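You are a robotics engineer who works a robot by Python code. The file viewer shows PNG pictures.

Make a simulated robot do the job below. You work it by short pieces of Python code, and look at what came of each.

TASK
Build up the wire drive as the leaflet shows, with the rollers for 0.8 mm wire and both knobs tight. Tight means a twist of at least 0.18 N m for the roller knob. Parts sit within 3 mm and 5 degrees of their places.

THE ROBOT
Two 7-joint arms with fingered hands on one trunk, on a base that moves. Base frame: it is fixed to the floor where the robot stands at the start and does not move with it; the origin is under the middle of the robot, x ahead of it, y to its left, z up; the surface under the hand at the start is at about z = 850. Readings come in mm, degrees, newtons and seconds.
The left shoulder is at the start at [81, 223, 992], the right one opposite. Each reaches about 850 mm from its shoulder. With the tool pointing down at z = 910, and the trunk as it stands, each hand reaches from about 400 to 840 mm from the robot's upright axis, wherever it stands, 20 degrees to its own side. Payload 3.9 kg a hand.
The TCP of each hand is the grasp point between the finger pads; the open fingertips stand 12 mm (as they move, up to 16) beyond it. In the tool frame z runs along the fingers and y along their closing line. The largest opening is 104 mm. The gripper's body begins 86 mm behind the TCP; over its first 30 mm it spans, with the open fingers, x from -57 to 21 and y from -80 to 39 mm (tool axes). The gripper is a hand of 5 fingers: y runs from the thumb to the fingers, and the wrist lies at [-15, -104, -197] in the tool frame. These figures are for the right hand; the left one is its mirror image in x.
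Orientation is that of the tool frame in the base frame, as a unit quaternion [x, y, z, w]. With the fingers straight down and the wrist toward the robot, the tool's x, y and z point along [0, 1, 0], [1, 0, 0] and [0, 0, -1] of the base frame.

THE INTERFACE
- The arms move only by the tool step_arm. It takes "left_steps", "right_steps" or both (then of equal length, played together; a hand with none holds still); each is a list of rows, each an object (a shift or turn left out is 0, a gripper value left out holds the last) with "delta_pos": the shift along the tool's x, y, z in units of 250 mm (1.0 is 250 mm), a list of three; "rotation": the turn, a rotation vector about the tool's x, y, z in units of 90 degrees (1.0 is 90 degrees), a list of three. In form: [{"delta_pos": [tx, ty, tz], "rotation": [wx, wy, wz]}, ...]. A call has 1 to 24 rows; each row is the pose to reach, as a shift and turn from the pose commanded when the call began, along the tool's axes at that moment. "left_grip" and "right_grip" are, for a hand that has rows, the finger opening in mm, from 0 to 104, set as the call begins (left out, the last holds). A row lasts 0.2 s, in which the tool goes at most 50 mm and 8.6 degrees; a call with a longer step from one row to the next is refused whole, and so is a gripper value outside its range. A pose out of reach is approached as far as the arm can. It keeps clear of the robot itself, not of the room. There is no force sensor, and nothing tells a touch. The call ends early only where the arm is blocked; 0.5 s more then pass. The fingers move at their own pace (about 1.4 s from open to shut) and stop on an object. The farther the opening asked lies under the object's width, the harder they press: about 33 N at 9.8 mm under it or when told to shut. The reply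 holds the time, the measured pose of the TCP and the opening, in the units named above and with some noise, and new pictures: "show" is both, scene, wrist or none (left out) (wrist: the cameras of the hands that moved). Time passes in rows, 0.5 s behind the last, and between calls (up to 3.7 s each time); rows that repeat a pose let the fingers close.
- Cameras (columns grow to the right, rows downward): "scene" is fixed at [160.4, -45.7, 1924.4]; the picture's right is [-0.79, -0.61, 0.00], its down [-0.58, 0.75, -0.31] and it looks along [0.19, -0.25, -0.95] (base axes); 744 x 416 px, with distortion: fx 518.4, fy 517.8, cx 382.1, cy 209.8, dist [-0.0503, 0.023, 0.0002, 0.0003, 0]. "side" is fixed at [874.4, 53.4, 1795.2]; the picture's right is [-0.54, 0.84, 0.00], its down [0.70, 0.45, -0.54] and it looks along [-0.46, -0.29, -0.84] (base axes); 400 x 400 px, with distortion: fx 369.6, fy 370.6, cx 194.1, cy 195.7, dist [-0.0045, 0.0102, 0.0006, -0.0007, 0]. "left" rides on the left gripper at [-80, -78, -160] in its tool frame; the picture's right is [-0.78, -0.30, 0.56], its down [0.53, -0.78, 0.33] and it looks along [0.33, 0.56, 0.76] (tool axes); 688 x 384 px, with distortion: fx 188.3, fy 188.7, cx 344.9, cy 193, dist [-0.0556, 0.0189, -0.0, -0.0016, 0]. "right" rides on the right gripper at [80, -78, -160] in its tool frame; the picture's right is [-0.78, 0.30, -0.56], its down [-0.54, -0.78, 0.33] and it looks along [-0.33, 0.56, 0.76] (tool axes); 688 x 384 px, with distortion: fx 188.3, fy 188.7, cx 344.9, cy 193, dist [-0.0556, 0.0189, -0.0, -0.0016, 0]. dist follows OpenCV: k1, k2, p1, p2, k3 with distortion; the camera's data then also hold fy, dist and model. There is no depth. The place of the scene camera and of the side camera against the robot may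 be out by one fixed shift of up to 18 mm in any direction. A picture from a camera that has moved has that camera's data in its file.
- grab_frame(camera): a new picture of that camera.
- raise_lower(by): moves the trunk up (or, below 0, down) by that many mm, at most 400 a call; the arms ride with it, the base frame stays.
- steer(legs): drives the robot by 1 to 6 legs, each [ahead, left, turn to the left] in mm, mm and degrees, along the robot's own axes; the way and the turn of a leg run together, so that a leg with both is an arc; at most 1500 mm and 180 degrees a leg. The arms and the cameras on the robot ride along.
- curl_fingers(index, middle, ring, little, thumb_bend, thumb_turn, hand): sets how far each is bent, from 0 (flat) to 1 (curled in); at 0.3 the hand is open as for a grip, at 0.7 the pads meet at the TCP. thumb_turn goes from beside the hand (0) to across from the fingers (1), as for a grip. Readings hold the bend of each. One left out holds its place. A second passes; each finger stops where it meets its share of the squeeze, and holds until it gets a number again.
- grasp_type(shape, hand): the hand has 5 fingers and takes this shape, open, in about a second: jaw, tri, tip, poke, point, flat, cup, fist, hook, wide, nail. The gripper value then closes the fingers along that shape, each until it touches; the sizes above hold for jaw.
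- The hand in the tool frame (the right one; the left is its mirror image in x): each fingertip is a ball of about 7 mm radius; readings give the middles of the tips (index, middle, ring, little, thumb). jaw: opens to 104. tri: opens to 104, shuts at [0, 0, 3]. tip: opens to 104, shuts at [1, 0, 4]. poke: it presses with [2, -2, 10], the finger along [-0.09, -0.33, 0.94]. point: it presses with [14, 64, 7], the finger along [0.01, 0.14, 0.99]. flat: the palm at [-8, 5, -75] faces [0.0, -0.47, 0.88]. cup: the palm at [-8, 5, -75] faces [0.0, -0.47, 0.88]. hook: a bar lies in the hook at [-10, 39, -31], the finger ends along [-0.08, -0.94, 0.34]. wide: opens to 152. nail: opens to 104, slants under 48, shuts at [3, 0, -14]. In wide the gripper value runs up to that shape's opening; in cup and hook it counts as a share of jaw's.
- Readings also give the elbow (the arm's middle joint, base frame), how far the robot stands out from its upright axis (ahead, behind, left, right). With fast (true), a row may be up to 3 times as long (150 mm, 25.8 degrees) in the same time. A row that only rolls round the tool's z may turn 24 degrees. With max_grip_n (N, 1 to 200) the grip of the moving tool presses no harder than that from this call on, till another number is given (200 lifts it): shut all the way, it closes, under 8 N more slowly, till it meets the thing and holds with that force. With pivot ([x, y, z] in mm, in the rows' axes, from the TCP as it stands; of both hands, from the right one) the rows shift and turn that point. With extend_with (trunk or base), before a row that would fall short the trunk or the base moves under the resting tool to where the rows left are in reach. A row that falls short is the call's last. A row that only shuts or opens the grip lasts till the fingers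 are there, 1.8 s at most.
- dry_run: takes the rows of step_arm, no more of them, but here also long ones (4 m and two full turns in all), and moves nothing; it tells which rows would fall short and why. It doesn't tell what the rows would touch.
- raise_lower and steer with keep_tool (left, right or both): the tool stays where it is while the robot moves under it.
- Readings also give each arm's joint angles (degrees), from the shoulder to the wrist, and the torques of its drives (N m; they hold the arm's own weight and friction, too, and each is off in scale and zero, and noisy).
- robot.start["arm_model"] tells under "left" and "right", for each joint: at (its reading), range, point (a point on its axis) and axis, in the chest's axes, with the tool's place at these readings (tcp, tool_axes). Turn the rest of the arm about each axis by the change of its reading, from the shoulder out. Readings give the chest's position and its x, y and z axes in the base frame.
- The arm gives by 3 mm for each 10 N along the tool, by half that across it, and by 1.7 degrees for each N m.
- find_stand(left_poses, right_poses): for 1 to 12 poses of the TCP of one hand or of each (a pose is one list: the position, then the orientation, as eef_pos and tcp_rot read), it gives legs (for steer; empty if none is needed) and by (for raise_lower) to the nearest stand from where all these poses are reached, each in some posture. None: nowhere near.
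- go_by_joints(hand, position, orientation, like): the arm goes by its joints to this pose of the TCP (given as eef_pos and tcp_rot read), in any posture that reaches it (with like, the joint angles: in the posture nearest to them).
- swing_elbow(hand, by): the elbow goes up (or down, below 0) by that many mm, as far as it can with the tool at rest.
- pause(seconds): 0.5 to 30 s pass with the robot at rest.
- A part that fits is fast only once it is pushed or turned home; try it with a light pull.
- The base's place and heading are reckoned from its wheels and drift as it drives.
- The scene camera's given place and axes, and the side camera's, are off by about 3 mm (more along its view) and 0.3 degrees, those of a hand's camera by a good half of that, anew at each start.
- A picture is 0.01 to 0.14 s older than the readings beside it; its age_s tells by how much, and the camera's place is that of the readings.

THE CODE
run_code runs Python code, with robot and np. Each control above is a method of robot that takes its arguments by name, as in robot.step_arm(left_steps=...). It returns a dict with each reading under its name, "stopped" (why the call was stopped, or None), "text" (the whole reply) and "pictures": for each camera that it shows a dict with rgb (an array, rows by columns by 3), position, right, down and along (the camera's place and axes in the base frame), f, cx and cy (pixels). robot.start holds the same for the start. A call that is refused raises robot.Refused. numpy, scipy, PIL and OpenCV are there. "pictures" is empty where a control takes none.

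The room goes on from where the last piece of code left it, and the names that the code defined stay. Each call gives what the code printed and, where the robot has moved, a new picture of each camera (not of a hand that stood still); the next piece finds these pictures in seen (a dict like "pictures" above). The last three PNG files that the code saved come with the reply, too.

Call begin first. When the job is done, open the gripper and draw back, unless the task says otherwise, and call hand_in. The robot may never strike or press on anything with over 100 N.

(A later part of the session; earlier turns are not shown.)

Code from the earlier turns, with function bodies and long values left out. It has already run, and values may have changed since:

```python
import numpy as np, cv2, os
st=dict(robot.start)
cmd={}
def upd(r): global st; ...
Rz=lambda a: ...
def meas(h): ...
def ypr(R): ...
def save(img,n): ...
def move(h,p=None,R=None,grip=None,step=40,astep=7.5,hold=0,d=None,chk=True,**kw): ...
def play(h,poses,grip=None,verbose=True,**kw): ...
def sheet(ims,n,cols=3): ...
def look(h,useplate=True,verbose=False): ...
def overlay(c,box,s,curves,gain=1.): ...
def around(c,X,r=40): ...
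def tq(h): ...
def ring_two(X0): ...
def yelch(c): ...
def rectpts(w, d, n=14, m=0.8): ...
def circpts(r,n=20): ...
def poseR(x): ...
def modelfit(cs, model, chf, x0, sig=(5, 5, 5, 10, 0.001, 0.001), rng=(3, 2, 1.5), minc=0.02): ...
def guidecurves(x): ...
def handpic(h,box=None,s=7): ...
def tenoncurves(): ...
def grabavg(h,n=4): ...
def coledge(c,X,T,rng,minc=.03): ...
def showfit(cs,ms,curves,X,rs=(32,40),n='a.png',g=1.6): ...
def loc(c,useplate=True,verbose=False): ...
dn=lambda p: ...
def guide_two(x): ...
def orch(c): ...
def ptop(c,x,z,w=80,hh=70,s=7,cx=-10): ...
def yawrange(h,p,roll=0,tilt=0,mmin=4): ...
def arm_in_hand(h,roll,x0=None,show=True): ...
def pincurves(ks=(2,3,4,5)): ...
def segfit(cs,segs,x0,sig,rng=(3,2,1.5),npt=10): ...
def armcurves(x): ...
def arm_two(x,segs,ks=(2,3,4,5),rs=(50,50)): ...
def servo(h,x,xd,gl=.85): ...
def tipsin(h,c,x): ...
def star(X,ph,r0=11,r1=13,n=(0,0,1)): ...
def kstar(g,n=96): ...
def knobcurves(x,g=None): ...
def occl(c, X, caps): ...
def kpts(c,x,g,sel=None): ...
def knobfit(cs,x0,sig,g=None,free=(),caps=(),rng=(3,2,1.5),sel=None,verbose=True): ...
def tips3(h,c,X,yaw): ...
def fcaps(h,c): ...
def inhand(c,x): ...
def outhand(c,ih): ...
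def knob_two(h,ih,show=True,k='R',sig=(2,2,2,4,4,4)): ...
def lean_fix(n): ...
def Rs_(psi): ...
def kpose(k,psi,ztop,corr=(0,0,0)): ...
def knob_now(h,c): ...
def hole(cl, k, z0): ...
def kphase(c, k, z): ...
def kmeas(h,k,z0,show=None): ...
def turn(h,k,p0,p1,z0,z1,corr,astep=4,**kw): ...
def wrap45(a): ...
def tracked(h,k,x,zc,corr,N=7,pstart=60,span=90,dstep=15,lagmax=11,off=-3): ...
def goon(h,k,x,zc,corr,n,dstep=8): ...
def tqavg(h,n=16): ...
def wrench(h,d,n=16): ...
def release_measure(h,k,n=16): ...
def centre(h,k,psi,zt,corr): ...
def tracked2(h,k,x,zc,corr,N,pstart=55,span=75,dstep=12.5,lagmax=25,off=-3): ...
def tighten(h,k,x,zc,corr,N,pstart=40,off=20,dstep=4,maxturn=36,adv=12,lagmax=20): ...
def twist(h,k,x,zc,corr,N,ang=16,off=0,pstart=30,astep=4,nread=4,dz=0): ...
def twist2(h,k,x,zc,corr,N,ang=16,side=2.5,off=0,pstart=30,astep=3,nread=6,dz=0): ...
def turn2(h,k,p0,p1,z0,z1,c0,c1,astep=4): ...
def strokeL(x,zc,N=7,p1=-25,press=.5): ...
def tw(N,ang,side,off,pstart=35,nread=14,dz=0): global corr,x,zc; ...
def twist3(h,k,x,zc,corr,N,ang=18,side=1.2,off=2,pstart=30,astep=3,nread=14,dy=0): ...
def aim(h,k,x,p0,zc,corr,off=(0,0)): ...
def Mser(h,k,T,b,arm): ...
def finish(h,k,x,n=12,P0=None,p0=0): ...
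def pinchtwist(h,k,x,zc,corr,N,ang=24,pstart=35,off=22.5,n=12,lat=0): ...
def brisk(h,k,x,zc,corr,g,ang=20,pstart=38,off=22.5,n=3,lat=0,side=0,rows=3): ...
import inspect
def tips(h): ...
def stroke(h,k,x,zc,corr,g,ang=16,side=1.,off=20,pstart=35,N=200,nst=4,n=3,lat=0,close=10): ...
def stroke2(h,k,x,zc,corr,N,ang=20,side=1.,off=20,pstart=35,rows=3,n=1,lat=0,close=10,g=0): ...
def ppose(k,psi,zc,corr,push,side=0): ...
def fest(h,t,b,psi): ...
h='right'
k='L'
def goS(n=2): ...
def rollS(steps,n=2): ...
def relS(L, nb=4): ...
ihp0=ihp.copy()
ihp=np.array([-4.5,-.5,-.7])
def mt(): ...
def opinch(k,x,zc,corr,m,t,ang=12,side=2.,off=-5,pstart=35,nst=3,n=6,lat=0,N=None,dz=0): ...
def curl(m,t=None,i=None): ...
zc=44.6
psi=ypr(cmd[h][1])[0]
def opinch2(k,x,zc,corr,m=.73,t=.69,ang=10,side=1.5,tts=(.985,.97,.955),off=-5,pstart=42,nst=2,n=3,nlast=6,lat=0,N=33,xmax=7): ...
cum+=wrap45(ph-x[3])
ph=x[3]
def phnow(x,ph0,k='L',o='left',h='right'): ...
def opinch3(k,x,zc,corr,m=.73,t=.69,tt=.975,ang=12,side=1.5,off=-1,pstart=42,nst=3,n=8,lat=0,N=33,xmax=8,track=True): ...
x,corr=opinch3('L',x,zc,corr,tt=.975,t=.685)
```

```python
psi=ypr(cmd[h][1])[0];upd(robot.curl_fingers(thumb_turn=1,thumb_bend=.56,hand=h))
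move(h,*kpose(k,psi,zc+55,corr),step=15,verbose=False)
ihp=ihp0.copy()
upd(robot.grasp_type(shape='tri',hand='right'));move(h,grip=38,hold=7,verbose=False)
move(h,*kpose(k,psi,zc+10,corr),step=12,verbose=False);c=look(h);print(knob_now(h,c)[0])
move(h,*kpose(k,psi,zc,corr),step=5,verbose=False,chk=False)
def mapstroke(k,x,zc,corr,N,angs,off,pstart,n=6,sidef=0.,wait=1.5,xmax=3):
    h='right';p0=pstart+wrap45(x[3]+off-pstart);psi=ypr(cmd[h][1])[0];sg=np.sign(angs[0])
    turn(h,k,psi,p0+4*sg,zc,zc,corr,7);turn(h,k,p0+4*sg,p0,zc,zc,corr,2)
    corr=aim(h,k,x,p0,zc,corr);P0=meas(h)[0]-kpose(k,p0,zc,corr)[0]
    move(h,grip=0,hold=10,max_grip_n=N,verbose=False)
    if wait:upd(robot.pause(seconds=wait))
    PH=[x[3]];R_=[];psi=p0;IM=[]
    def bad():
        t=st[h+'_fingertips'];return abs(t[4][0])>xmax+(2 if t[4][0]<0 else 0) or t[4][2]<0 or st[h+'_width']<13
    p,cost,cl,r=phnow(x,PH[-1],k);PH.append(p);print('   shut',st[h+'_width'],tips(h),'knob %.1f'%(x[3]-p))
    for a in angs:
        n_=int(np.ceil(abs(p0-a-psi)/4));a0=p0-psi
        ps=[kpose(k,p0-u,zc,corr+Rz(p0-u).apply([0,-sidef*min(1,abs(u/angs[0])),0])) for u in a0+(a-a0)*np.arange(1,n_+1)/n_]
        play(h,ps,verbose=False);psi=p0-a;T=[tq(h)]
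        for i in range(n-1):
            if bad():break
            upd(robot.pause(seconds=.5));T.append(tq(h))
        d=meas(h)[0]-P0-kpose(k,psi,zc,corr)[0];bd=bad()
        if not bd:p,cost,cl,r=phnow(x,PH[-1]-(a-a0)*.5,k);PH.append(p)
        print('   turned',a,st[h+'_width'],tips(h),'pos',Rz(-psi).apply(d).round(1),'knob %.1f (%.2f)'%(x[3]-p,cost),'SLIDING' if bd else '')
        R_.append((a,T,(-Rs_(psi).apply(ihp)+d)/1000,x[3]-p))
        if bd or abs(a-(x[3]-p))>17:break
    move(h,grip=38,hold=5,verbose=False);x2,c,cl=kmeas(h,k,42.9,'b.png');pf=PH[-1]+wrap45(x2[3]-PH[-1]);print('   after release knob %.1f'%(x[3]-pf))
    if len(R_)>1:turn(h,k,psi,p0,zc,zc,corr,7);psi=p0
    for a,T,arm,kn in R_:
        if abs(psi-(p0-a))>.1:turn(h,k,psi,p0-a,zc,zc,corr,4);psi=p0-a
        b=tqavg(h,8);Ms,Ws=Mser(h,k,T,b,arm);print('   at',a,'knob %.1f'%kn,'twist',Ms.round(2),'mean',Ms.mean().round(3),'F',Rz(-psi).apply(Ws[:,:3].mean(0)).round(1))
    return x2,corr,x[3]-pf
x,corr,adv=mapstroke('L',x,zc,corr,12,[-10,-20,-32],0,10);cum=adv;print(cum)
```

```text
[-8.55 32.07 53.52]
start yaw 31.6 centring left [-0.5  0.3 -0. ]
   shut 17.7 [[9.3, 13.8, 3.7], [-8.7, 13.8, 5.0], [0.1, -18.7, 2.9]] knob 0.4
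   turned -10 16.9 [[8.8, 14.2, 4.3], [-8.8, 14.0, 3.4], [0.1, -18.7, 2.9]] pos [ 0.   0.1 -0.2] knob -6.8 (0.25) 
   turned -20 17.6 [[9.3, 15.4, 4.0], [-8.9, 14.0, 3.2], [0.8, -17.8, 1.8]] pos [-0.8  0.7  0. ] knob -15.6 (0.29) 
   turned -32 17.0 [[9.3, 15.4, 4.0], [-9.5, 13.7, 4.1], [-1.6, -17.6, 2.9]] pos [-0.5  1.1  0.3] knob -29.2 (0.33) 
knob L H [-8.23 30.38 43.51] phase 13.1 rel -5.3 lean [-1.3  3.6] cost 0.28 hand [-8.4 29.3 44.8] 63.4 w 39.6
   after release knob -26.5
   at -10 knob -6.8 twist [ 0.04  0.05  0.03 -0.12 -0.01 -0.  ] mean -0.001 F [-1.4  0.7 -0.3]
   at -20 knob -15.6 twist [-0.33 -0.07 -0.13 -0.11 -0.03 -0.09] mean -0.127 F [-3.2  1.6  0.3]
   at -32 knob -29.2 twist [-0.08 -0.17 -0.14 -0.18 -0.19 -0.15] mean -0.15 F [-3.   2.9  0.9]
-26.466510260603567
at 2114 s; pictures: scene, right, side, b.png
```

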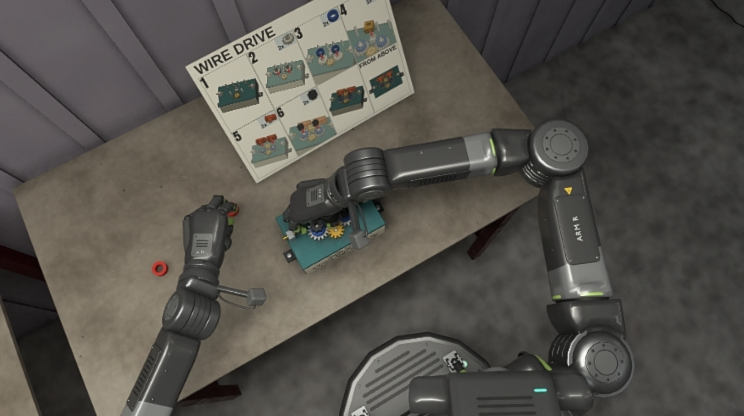

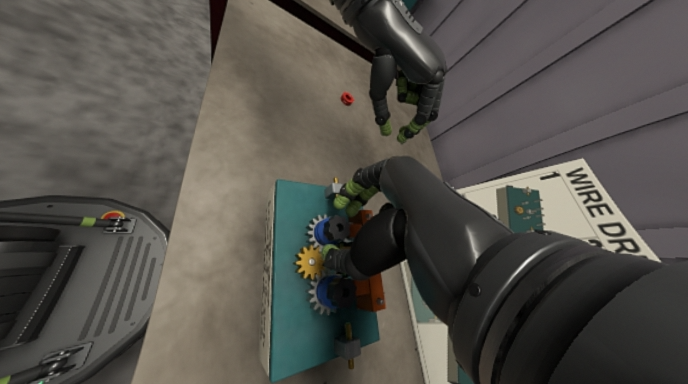

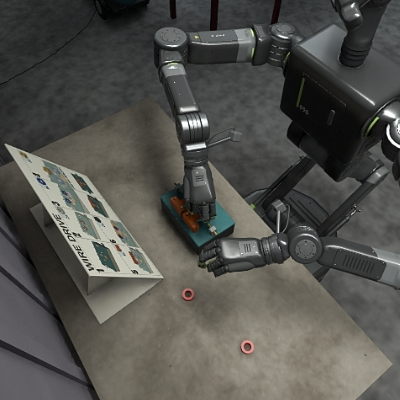

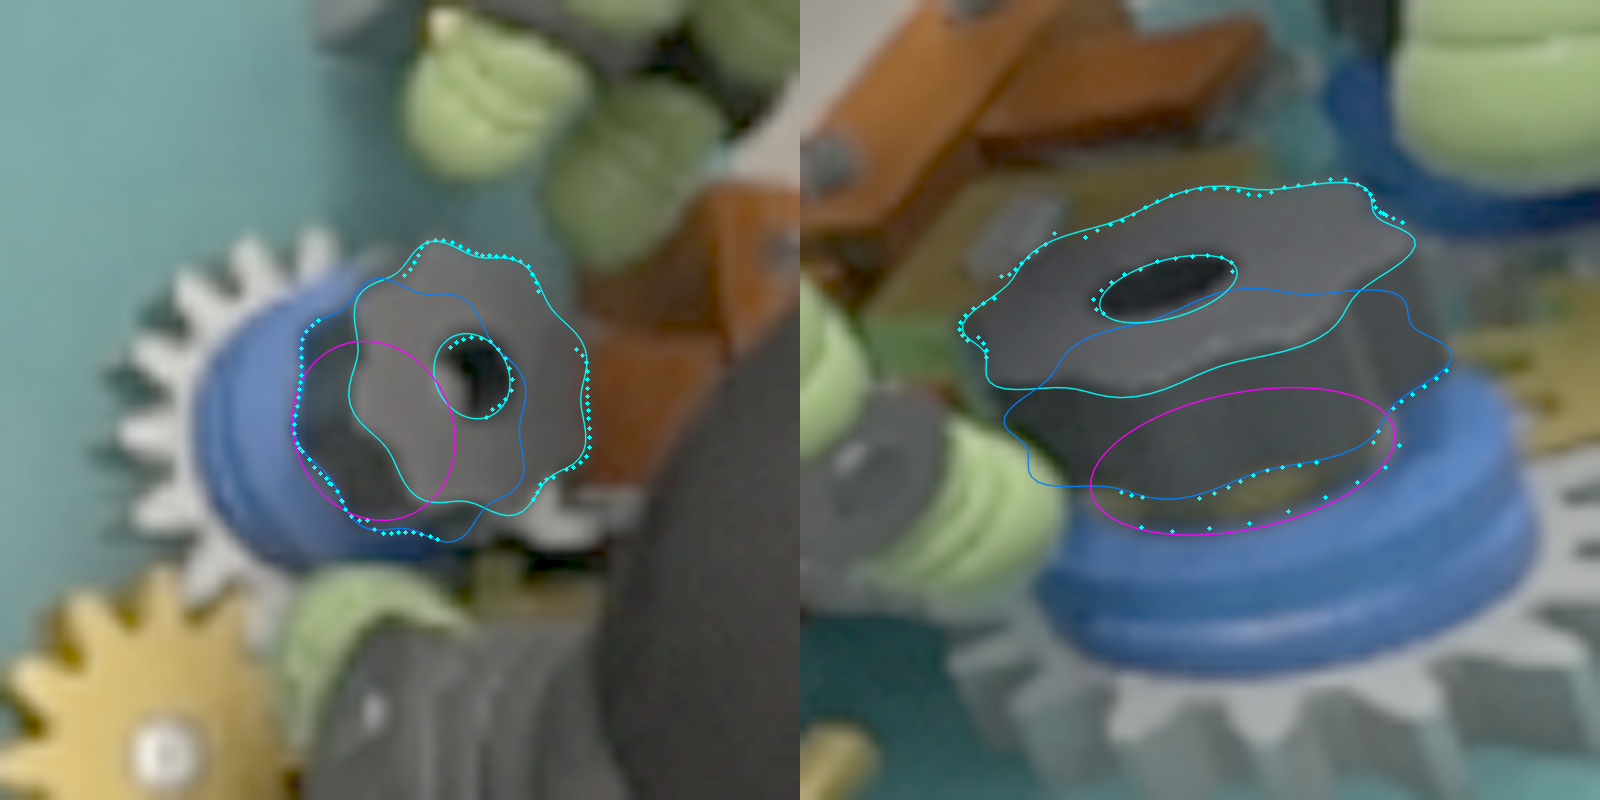

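```python
def fstroke(k,x,zc,corr,N,angs,off,pstart,side=0.,wait=1.5,n=8,lagmax=12,xmax=2.2,o='left'):
    h='right';p0=pstart+wrap45(x[3]+off-pstart);psi=ypr(cmd[h][1])[0]
    turn(h,k,psi,p0+4,zc,zc,corr,7);turn(h,k,p0+4,p0,zc,zc,corr,2)
    corr=aim(h,k,x,p0,zc,corr);P0=meas(h)[0]-kpose(k,p0,zc,corr)[0]
    move(h,grip=0,hold=10,max_grip_n=N,verbose=False)
    if wait:upd(robot.pause(seconds=wait))
    PH=[x[3]];psi=p0;IM=[]
    def bad():
        t=st[h+'_fingertips'];return t[4][0]>xmax or t[4][0]<-6 or t[4][2]<0 or st[h+'_width']<13
    def state(tag,dg):
        d=meas(h)[0]-P0-kpose(k,psi,zc,corr)[0];bd=bad();s=(st[h+'_width'],tips(h))
        p,cost,cl,r=phnow(x,PH[-1]-dg,k);PH.append(p);IM.append(overlay(cl,around(cl,x[:3]-[0,0,8],40),4,[],2))
        print('  ',tag,*s,'pos',Rz(-psi).apply(d).round(1),'knob %.1f (%.2f)'%(x[3]-p,cost),'SLIDING' if bd else '');return bd
    bd=state('shut',0)
    for j,a in enumerate(angs):
        if bd:break
        a0=p0-psi;n_=int(np.ceil(abs(a-a0)/4));s0=0 if j==0 else side
        play(h,[kpose(k,p0-a0-(a-a0)*u,zc,corr+Rz(p0-a0-(a-a0)*u).apply([0,-(s0+(side-s0)*u),0])) for u in np.arange(1,n_+1)/n_],verbose=False);psi=p0-a
        bd=state('turned %d'%a,(a-a0)*.5)
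        if a-(x[3]-PH[-1])>lagmax:break
    T=[tq(h)]
    for i in range(n-1):
        if bd or bad():break
        upd(robot.pause(seconds=.5));T.append(tq(h))
    arm=(-Rs_(psi).apply(ihp)+meas(h)[0]-P0-kpose(k,psi,zc,corr)[0])/1000
    bd=state('held',0);pose=cmd[h]
    if st[h+'_fingertips'][4][0]>2.2:
        print('   lifting off');play(h,[(pose[0]+[0,0,22],pose[1])],verbose=False);move(h,grip=38,hold=5,verbose=False);move(h,*pose,step=8,verbose=False,chk=False)
    else:move(h,grip=38,hold=5,verbose=False)
    b=tqavg(h,10);Ms,Ws=Mser(h,k,T,b,arm);print('   twist',Ms.round(2),'mean',Ms.mean().round(3),'F',Rz(-psi).apply(Ws[:,:3].mean(0)).round(1))
    x2,c,cl=kmeas(h,k,42.9);pf=PH[-1]+wrap45(x2[3]-PH[-1]);IM.append(overlay(cl,around(cl,x[:3]-[0,0,8],40),4,[],2))
    while len(IM)%4:IM.append(IM[-1]*0)
    sheet(IM,'a.png',4);print('==> after release knob %.1f'%(x[3]-pf));return x2,corr,x[3]-pf
PHI=31.6+26.5
x,corr,adv=fstroke('L',x,zc,corr,16,[8,16,24,32,40,48],12,45,side=1);PHI-=adv;print('PHI',PHI)
```

```text
start yaw 25.1 centring left [-0.3 -0.3  0.4]
   shut 15.9 [[8.9, 13.4, 3.6], [-9.5, 14.4, 3.9], [-0.5, -17.4, 3.4]] pos [-0.4  0.  -0.1] knob -2.1 (0.26) 
   turned 8 15.8 [[8.9, 13.4, 3.6], [-10.3, 12.6, 4.5], [-0.5, -17.4, 3.4]] pos [-0.4 -0.4 -0.1] knob 5.4 (0.26) 
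   turned 16 15.6 [[10.2, 13.9, 3.5], [-10.3, 12.6, 4.5], [-0.5, -17.4, 3.4]] pos [-1.4  0.1 -0.3] knob 12.3 (0.29) 
   turned 24 15.5 [[10.2, 13.9, 3.5], [-10.3, 12.6, 4.5], [-1.1, -17.9, 3.1]] pos [-1.5  0.2 -0.3] knob 18.1 (0.37) 
   turned 32 15.5 [[8.8, 13.2, 4.0], [-8.0, 14.3, 4.1], [-1.1, -17.9, 3.1]] pos [-1.5 -0.1 -0.2] knob 23.0 (0.38) 
   turned 40 15.3 [[8.8, 13.2, 4.0], [-8.0, 14.3, 4.1], [-0.8, -18.9, 2.6]] pos [-1.4 -0.2 -0.3] knob 28.6 (0.40) 
   turned 48 15.3 [[8.8, 13.2, 4.0], [-9.8, 13.7, 3.3], [-1.1, -18.8, 3.3]] pos [-1.6  0.  -0.2] knob 34.2 (0.46) 
   held 15.3 [[8.8, 13.2, 4.0], [-9.0, 12.4, 4.5], [0.3, -19.0, 3.6]] pos [-1.3 -0.4 -0.2] knob 35.5 (0.43) 
   twist [0.41 0.34 0.22 0.24 0.22 0.2  0.14 0.32] mean 0.262 F [ 2.7 -2.   0. ]
knob L H [-7.68 30.27 42.62] phase 23.6 rel 1.6 lean [-2.1  1.4] cost 0.41 hand [-7.6 29.3 45. ] -23.1 w 37.0
==> after release knob 34.5
PHI 23.6001668342034
at 2137 s; pictures: scene, right, side, a.png
```

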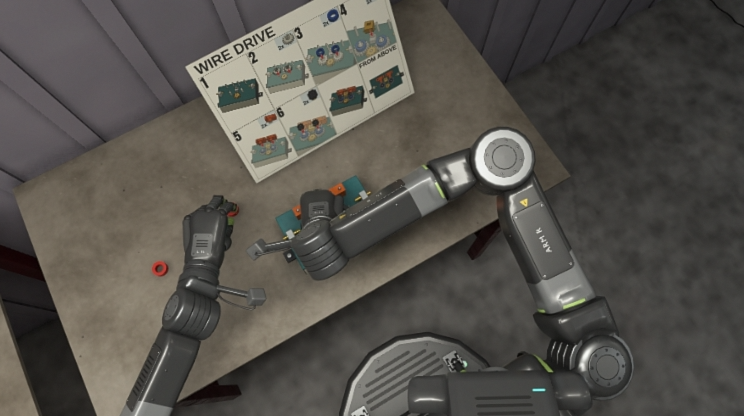

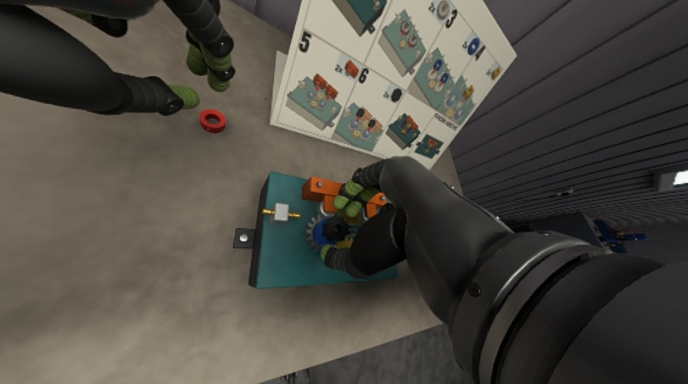

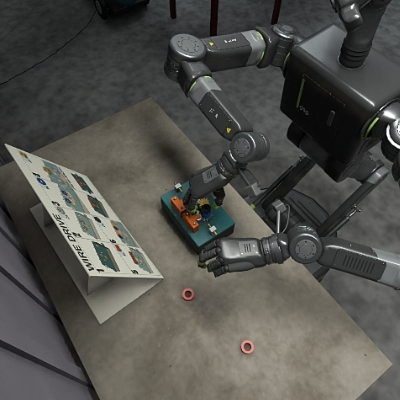

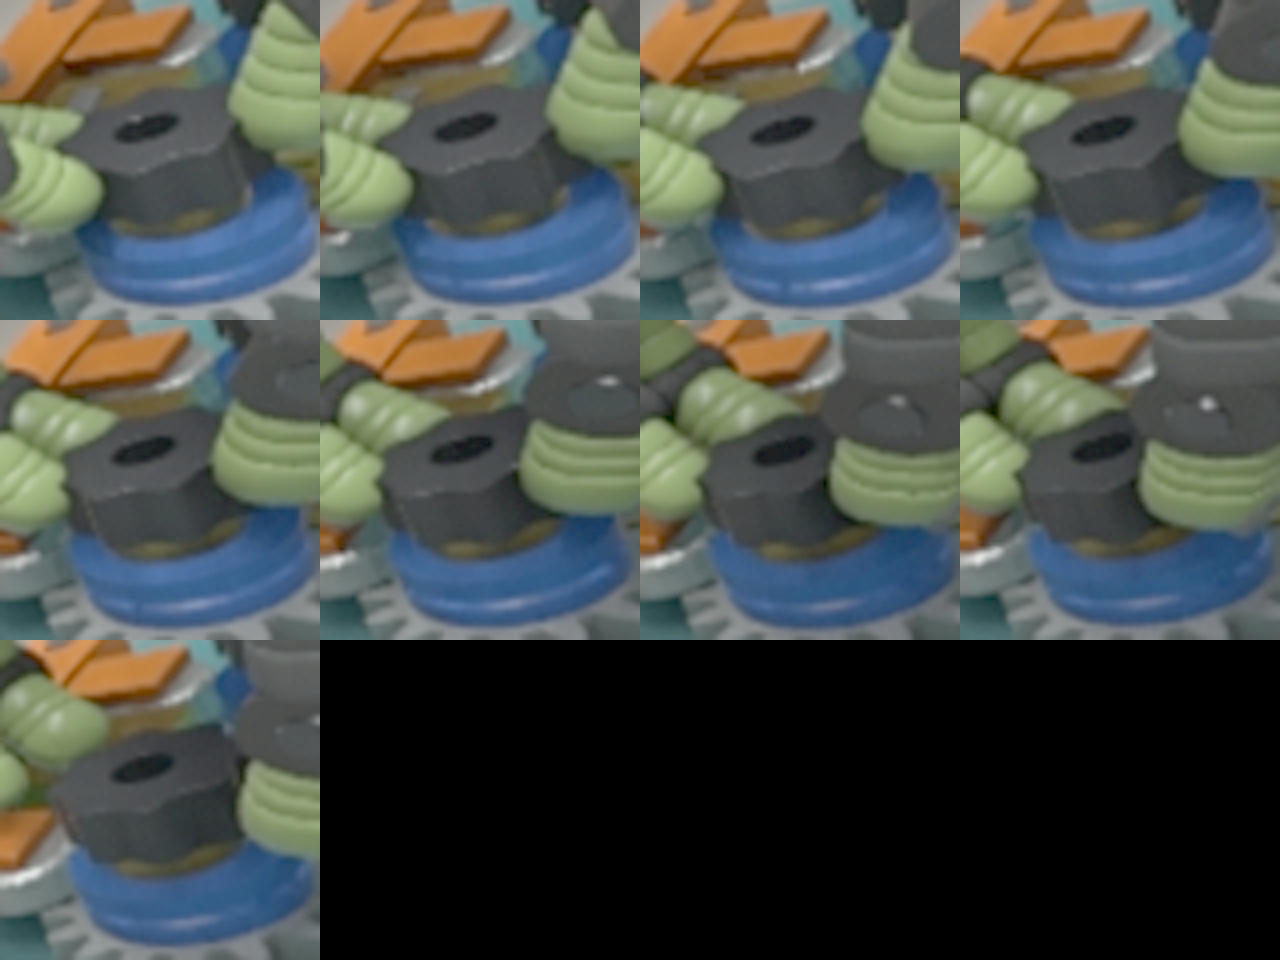

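```python
print(st['right_elbow'],st['right_joint angles'])
x,corr,adv=fstroke('L',x,zc,corr,20,[10,16,22,27,32,37,42],16,45,side=1.5,lagmax=17);PHI-=adv;print('PHI',PHI)
```

```text
[216.9, -406.9, 1188.3] [107.6, 9.2, -98.1, 99.9, 67.2, -95.5, 113.9]
start yaw 39.6 centring left [-0.2  0.3 -0.2]
   shut 15.4 [[9.1, 14.7, 4.4], [-8.5, 15.2, 3.9], [1.5, -17.8, 3.5]] pos [-0.4  0.3  0. ] knob -2.6 (0.26) 
   turned 10 15.3 [[10.6, 12.5, 3.9], [-8.5, 15.2, 3.9], [-2.4, -17.5, 3.1]] pos [-1.7  0.2  0.1] knob -1.1 (0.27) 
   turned 16 14.7 [[10.3, 12.7, 2.3], [-8.9, 14.0, 2.8], [-1.9, -17.2, 3.4]] pos [-1.9  0.  -0.4] knob -0.9 (0.28) 
   turned 22 14.3 [[9.9, 11.3, 2.7], [-8.9, 14.0, 2.8], [-2.5, -15.9, 3.4]] pos [-2.1  0.1  0.2] knob -0.3 (0.26) 
   held 14.8 [[10.2, 13.3, 3.3], [-8.9, 14.0, 2.8], [0.6, -17.7, 2.9]] pos [-1.9 -0.2  0.2] knob 1.9 (0.23) 
   twist [0.08 0.09 0.18 0.13 0.14 0.24 0.13 0.27] mean 0.158 F [ 3.4 -2.4  1.5]
knob L H [-8.07 30.06 42.84] phase 21.5 rel 4.0 lean [-1.7  3.1] cost 0.27 hand [-6.8 28.5 44.9] 17.5 w 37.3
==> after release knob 2.0
PHI 21.58227169343044
at 2159 s; pictures: scene, right, side, a.png
```

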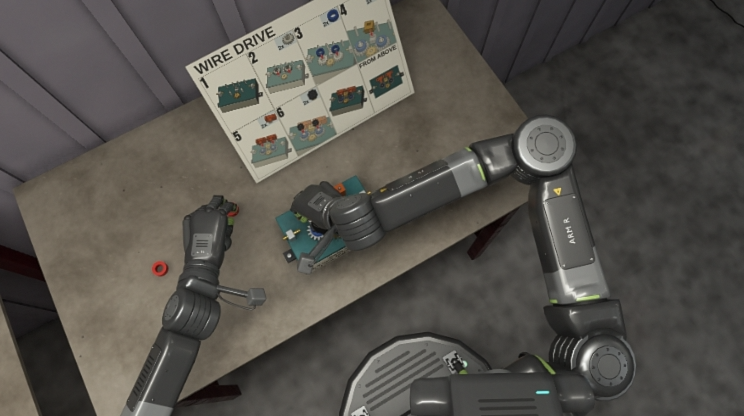

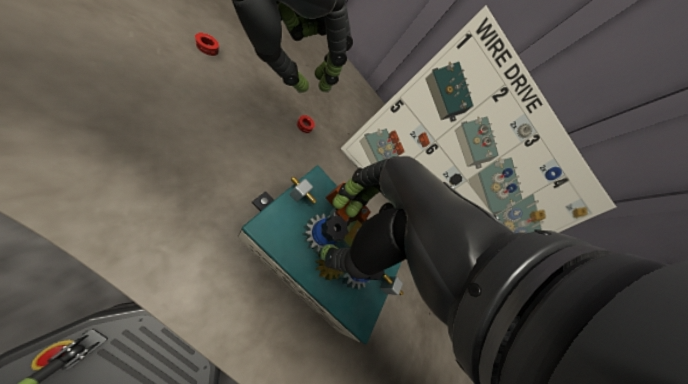

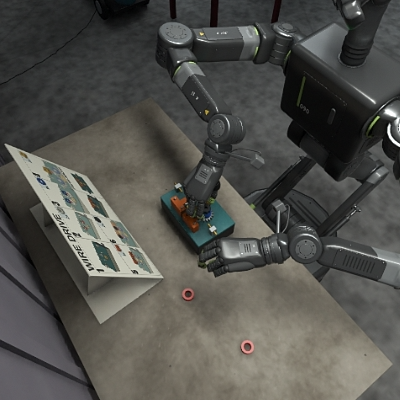

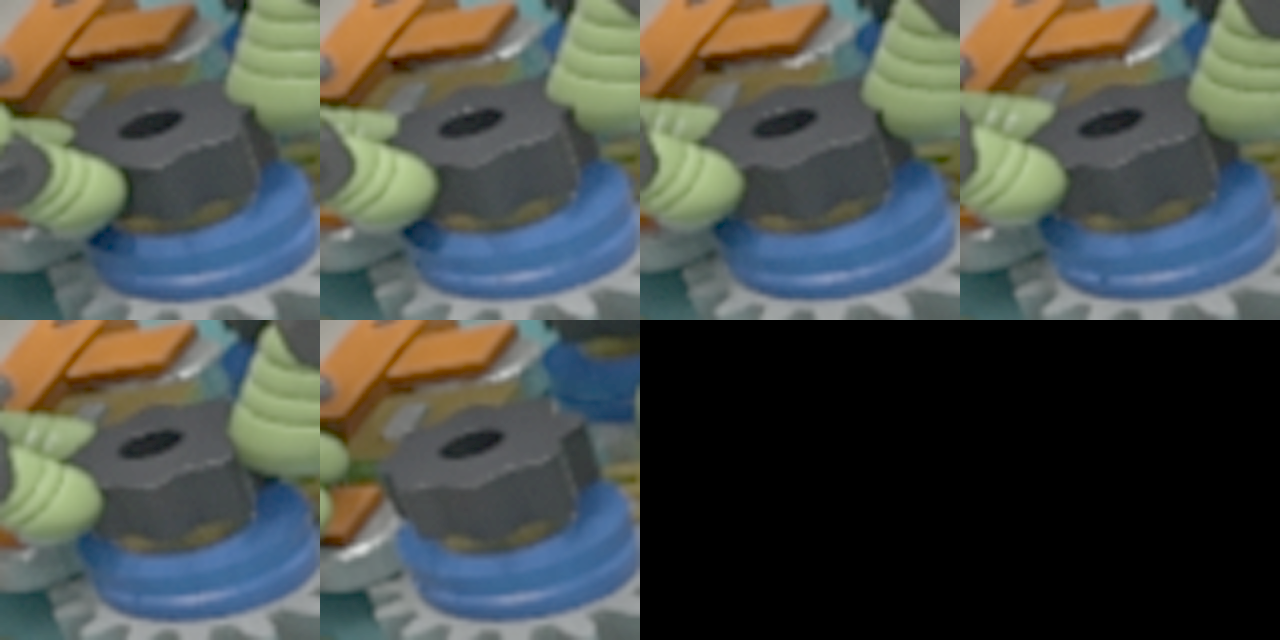

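```python
zc=44.0
x,corr,adv=fstroke('L',x,zc,corr,15,[6,12,17,22,27,32,37,42,47],-3,45,side=1.5,lagmax=22,xmax=6);PHI-=adv;print('PHI',PHI)
```

```text
start yaw 63.5 centring left [-0.2  0.3 -0. ]
   shut 17.8 [[9.2, 15.4, 3.2], [-8.6, 15.1, 4.5], [-0.1, -18.4, 2.9]] pos [-0.2 -0.2 -0.2] knob -1.4 (0.24) 
   turned 6 17.1 [[8.9, 14.5, 3.9], [-8.6, 15.1, 4.5], [-0.5, -17.9, 2.9]] pos [-0.5 -0.1 -0.2] knob -2.2 (0.26) 
   turned 12 16.4 [[10.1, 14.0, 3.0], [-8.9, 14.4, 4.2], [-2.0, -18.5, 3.3]] pos [-0.4 -0.1 -0.2] knob -0.7 (0.30) 
   turned 17 16.4 [[10.1, 14.0, 3.0], [-9.1, 14.7, 4.5], [-2.0, -18.5, 3.3]] pos [-0.7  0.3 -0.4] knob 0.9 (0.33) 
   turned 22 16.3 [[8.9, 12.9, 3.3], [-9.1, 15.1, 3.9], [-3.0, -18.3, 3.2]] pos [-0.6  0.8 -0.4] knob 2.0 (0.30) 
   turned 27 16.9 [[8.6, 15.8, 4.2], [-9.0, 12.1, 3.1], [-0.2, -17.1, 3.2]] pos [ 0.  -3.6 -0.7] knob 2.2 (0.25) 
   held 16.5 [[9.5, 14.7, 4.5], [-8.6, 12.8, 2.6], [-0.2, -17.1, 3.2]] pos [ 0.  -3.6 -0.6] knob 2.7 (0.28) 
   twist [0.33 0.36 0.25 0.21 0.22 0.16 0.15 0.13] mean 0.224 F [ 1.4  3.8 -0.7]
knob L H [-8.08 30.24 43.23] phase 18.7 rel -17.7 lean [-1.7  3.7] cost 0.36 hand [-6.5 28.7 43.7] 36.4 w 38.1
==> after release knob 2.9
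PHI 18.718803974817167
at 2182 s; pictures: scene, right, side, a.png
```

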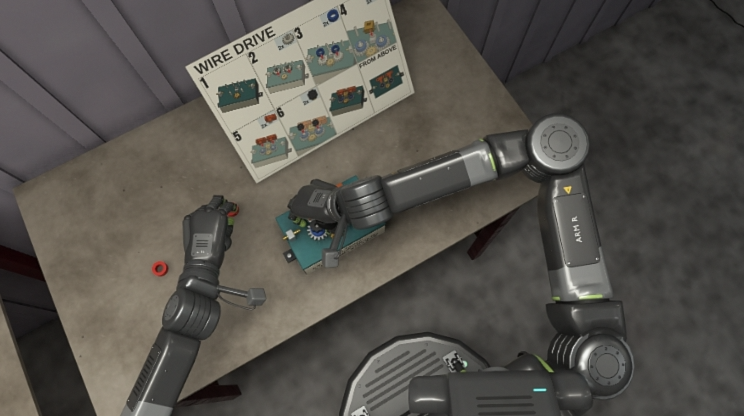

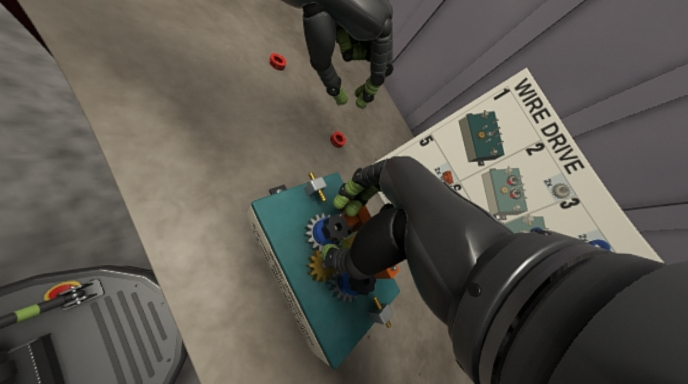

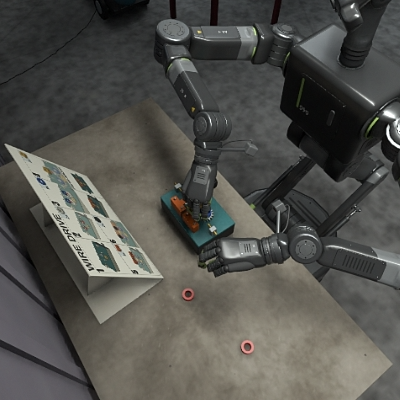

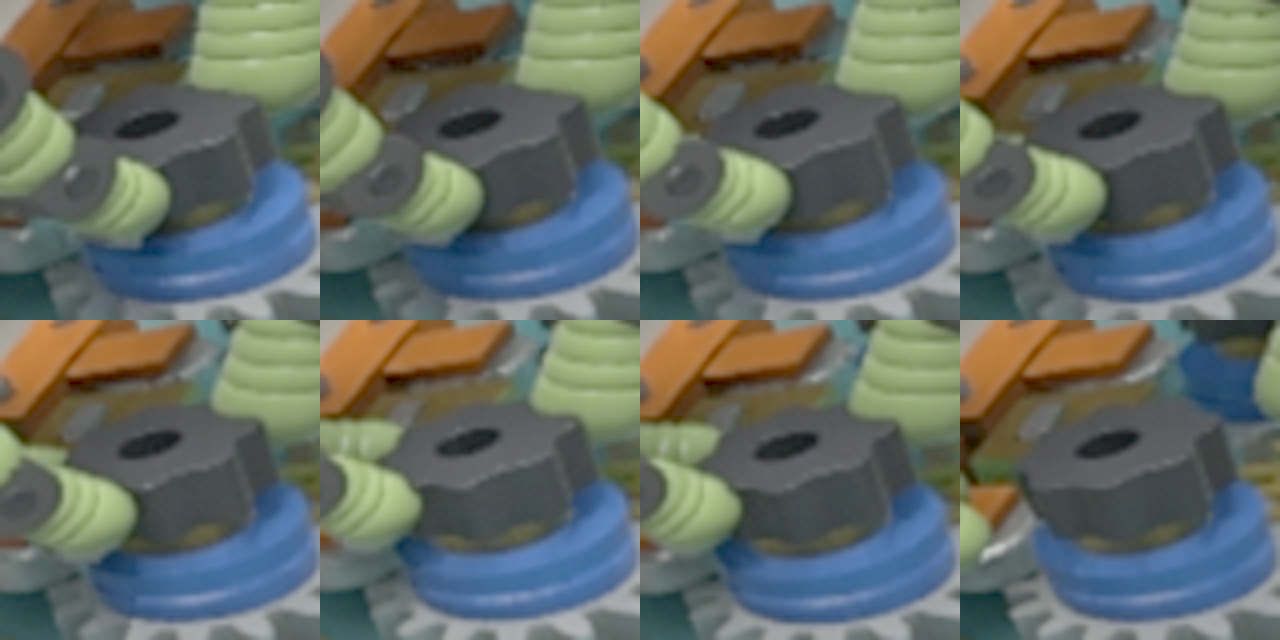

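```python
x,corr,adv=fstroke('L',x,zc,corr,21,[9,12,15,18,21,24,27,30,33],-12,40,side=3,lagmax=12,xmax=5,wait=.5,n=5);PHI-=adv;print('PHI',PHI)
```

```text
start yaw 51.7 centring left [-0.3  0.4 -0.1]
   shut 15.5 [[9.6, 13.6, 4.5], [-9.5, 14.0, 3.1], [0.9, -17.8, 3.6]] pos [-0.8  0.4 -0.6] knob -2.2 (0.28) 
   turned 9 15.4 [[7.5, 14.2, 4.4], [-9.5, 14.0, 3.1], [-3.2, -18.1, 3.4]] pos [ 0.4  2.2 -2.1] knob -2.2 (0.34) 
   turned 12 15.3 [[7.5, 14.2, 4.4], [-8.6, 14.3, 3.1], [-4.1, -18.5, 2.8]] pos [ 0.3  2.3 -2.1] knob -0.1 (0.32) 
   held 15.3 [[7.5, 14.2, 4.4], [-8.6, 14.3, 3.1], [-2.0, -18.2, 4.0]] pos [-0.5  0.7 -0.1] knob 0.9 (0.30) 
   twist [0.18 0.19 0.19 0.09 0.17] mean 0.163 F [ 2.1 -6.5  0.3]
knob L H [-8.08 30.29 43.2 ] phase 18.1 rel -21.5 lean [-1.7  3.5] cost 0.36 hand [-5.5 28.1 43.8] 39.6 w 38.3
==> after release knob 0.5
PHI 18.170719602163185
at 2198 s; pictures: scene, right, side, a.png
```

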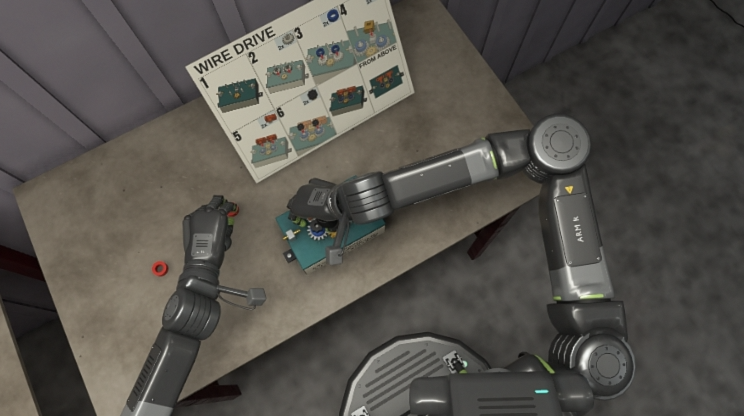

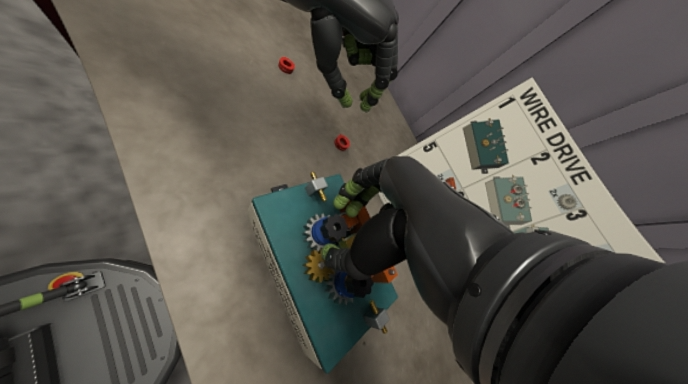

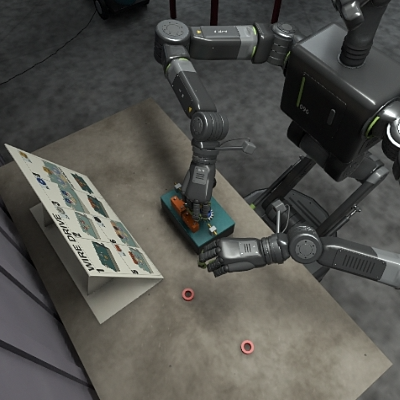

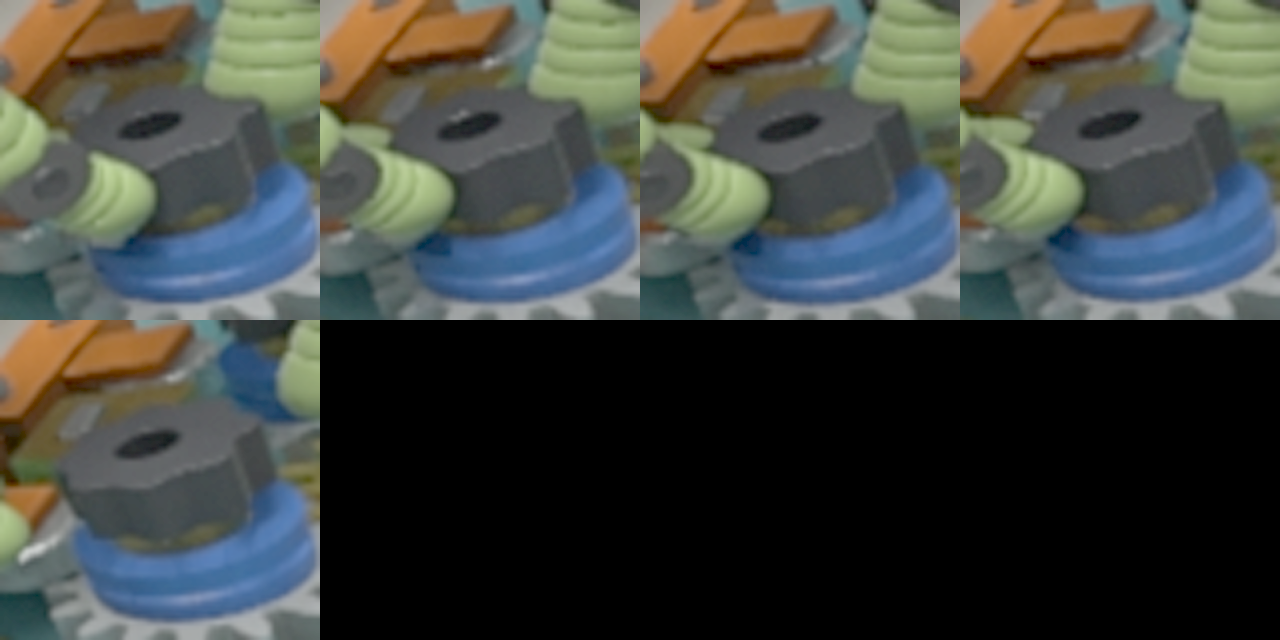

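```python
x,corr,adv=fstroke('L',x,zc,corr,21,[12,15,18,21,24,27,30,33,36],-12,40,side=3,lagmax=17,xmax=5,wait=.5,n=6);PHI-=adv;print('PHI',PHI)
```

```text
start yaw 51.1 centring left [-0.  -0.1 -0.1]
   shut 17.2 [[9.9, 13.1, 3.9], [-8.3, 13.5, 3.2], [0.3, -19.2, 2.4]] pos [ 0.4  0.  -0.2] knob -2.8 (0.27) 
   turned 12 15.0 [[10.1, 12.6, 4.4], [-7.5, 13.9, 3.3], [-3.9, -18.8, 3.1]] pos [0.  0.4 0.1] knob -0.3 (0.31) 
   turned 15 14.4 [[10.1, 12.6, 4.4], [-9.5, 14.3, 3.6], [-3.0, -18.4, 2.9]] pos [-0.1  0.7  0.2] knob 0.0 (0.33) 
   turned 18 14.3 [[10.1, 12.6, 4.4], [-9.5, 14.3, 3.6], [-3.3, -18.9, 2.3]] pos [0.1 0.4 0.2] knob 3.3 (0.30) 
   turned 21 14.7 [[10.1, 12.6, 4.4], [-9.5, 14.3, 3.6], [-2.6, -17.7, 2.6]] pos [-0.3  0.1  0. ] knob 9.4 (0.26) 
   turned 24 15.1 [[8.6, 13.4, 4.2], [-9.5, 14.3, 3.6], [-0.7, -18.3, 1.9]] pos [-0.4 -0.2  0. ] knob 10.5 (0.30) 
   turned 27 15.0 [[6.6, 12.1, 4.6], [-9.5, 14.3, 3.6], [-0.7, -19.1, 2.5]] pos [-0.2 -0.4 -1.1] knob 10.1 (0.29) 
   turned 30 15.1 [[6.6, 12.1, 4.6], [-9.5, 14.3, 3.6], [4.4, -18.5, 2.5]] pos [-0.4 -0.4  0. ] knob 8.9 (0.25) 
   held 14.5 [[9.9, 12.2, 3.8], [-9.1, 14.5, 3.5], [2.4, -17.9, 3.1]] pos [-0.8  0.   0. ] knob 8.2 (0.24) 
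   lifting off
   twist [0.23 0.31 0.27 0.17 0.2  0.18] mean 0.226 F [-1.6 -5.6  2.1]
knob L H [-8.14 30.17 42.82] phase 10.3 rel -10.7 lean [-1.8  2.6] cost 0.28 hand [-7.1 28.7 44.4] 20.9 w 35.4
==> after release knob 7.9
PHI 10.316682380555399
at 2221 s; pictures: scene, right, side, a.png
```

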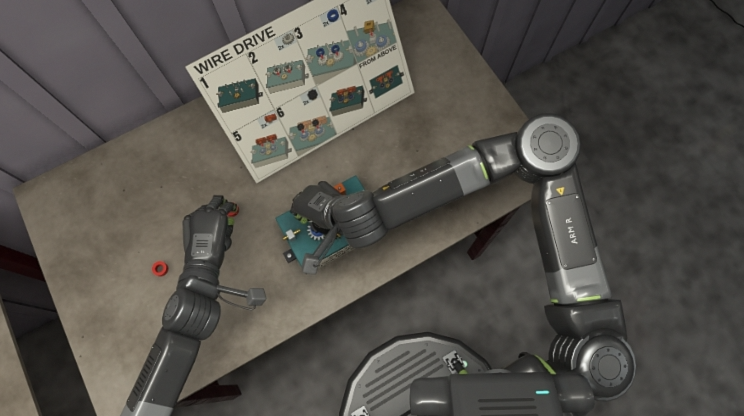

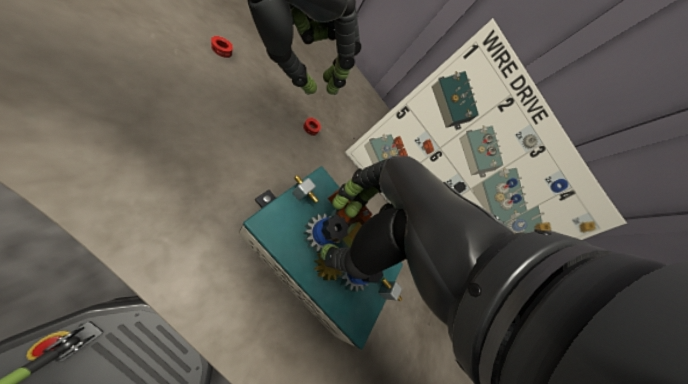

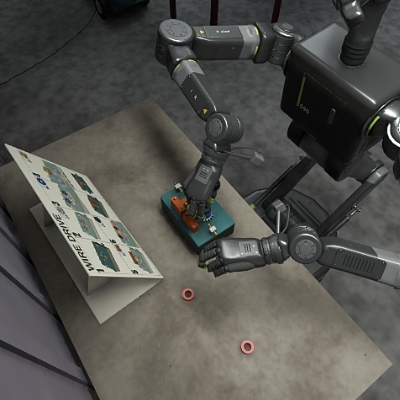

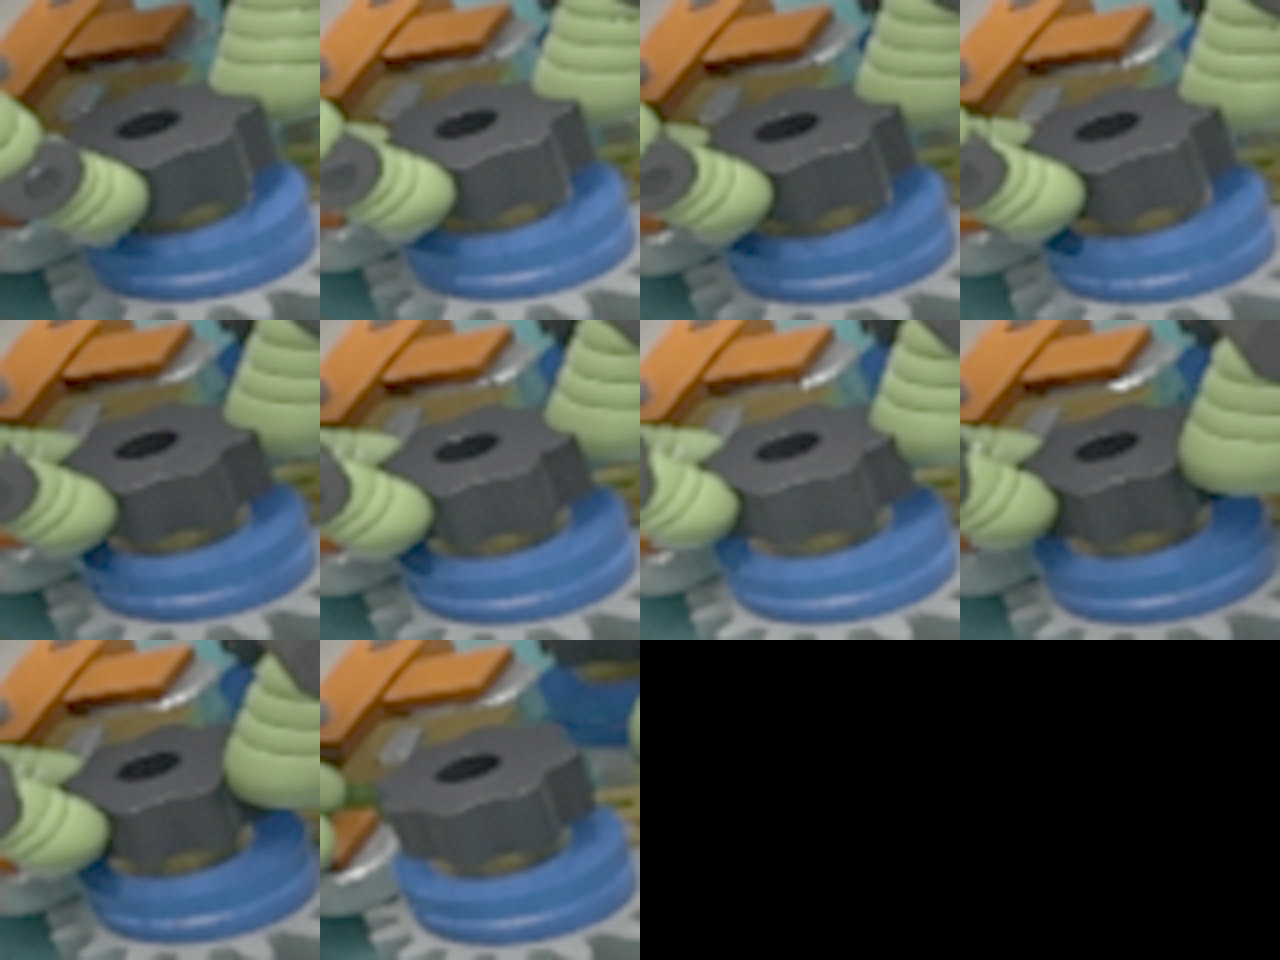

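```python
x,corr,adv=fstroke('L',x,zc,corr,24,[12,15,18,21,24,27],-12,40,side=3.5,lagmax=17,xmax=4,wait=.5,n=8);PHI-=adv;print('PHI',PHI)
```

```text
start yaw 43.3 centring left [-0.4 -0.4 -0. ]
   shut 14.3 [[9.1, 11.3, 4.5], [-9.1, 14.0, 3.0], [-0.3, -19.4, 3.4]] pos [-0.   0.4  0. ] knob 1.9 (0.29) 
   turned 12 12.1 [[11.8, 11.3, 4.0], [-9.5, 14.0, 4.5], [-2.1, -17.0, 1.3]] pos [-2.5 -1.2 -0.5] knob 1.5 (0.24) SLIDING
   held 12.1 [[11.8, 11.3, 4.0], [-9.5, 14.0, 4.5], [-2.1, -17.0, 1.3]] pos [-2.5 -1.2 -0.5] knob 0.4 (0.26) SLIDING
   twist [0.16] mean 0.164 F [-0.4 -8.1  0.2]
knob L H [-7.95 30.39 43.28] phase 8.5 rel 22.4 lean [-1.2  3.6] cost 0.34 hand [-5.4 26.9 43.9] 31.1 w 37.7
==> after release knob 1.8
PHI 8.530402821699038
at 2236 s; pictures: scene, right, side, a.png
```

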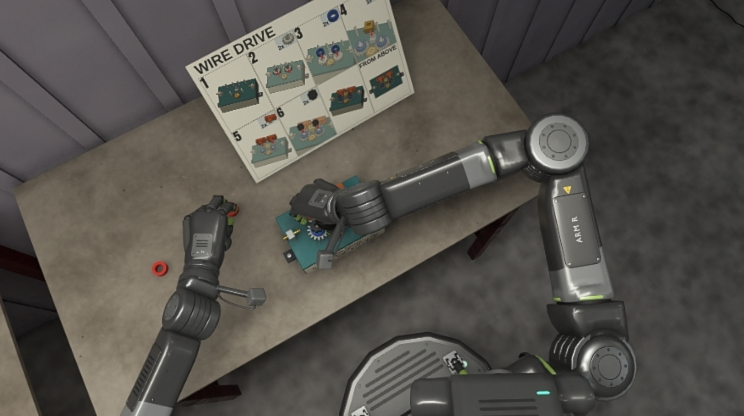

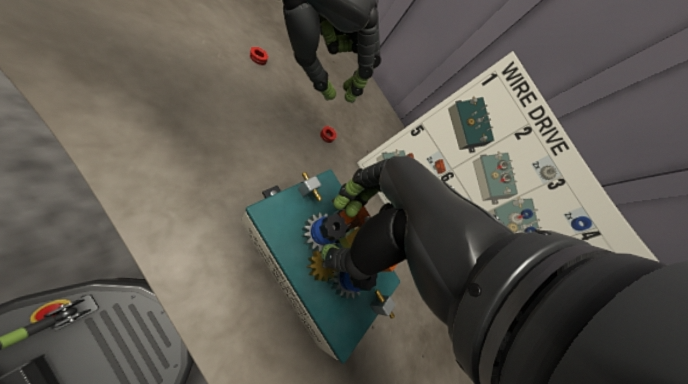

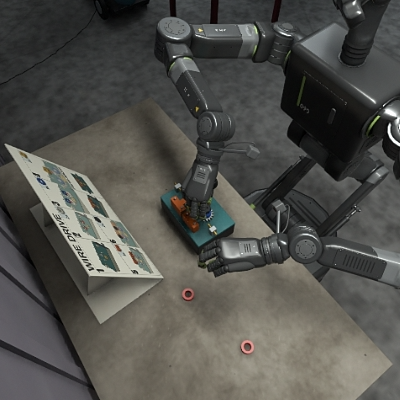

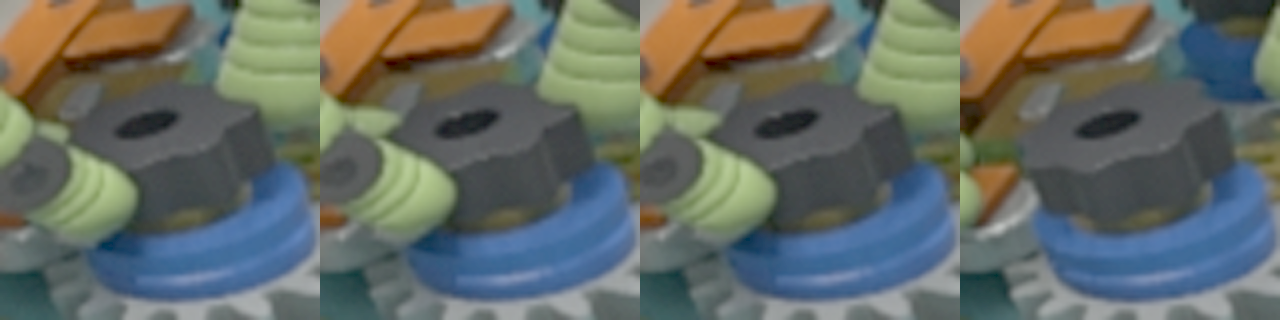

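```python
src=inspect.getsource(fstroke).replace("st[h+'_width']<13","st[h+'_width']<11 or t[0][0]>14.5 or t[1][0]<-14");exec(src)
x[3]=x[3]+.8;PHI+=.8
x,corr,adv=fstroke('L',x,zc,corr,22,[12,15,18,21,24,27],-12,40,side=3,lagmax=18,xmax=4,wait=.5,n=8);PHI-=adv;print('PHI',PHI)
```

```text
start yaw 42.3 centring left [ 0.1  0.3 -0.2]
   shut 17.1 [[9.4, 14.5, 3.4], [-9.8, 14.0, 4.0], [-0.3, -18.0, 3.5]] pos [-0.2  0.4  0. ] knob -0.4 (0.26) 
   turned 12 14.8 [[10.5, 11.9, 4.1], [-9.3, 14.4, 4.0], [-2.9, -18.1, 2.7]] pos [-0.3  0.6  0. ] knob 0.5 (0.26) 
   turned 15 14.0 [[9.3, 12.4, 3.5], [-9.0, 15.3, 3.8], [-4.2, -17.8, 3.3]] pos [-0.2  0.7  0.1] knob 0.0 (0.31) 
   turned 18 14.0 [[9.8, 13.1, 3.8], [-8.0, 15.2, 4.3], [-2.6, -18.7, 2.2]] pos [-0.2  0.   0.2] knob 1.1 (0.26) 
   turned 21 14.2 [[9.8, 13.1, 3.8], [-9.4, 14.4, 4.6], [-2.6, -18.7, 2.2]] pos [-0.6 -1.5  0.8] knob 1.4 (0.22) 
   held 14.2 [[9.2, 13.6, 3.7], [-8.9, 13.4, 4.2], [-1.0, -18.2, 3.1]] pos [ 0.3 -1.8  0.7] knob 1.5 (0.23) 
   twist [0.3  0.11 0.18 0.24 0.2  0.25 0.24 0.21] mean 0.215 F [ 2.1 -1.   0.2]
knob L H [-7.84 30.04 42.62] phase 10.3 rel -10.8 lean [-0.9  2.7] cost 0.29 hand [-6.4 28.2 44.5] 21.1 w 37.5
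==> after release knob -1.1
PHI 10.381335719408323
at 2256 s; pictures: scene, right, side, a.png
```

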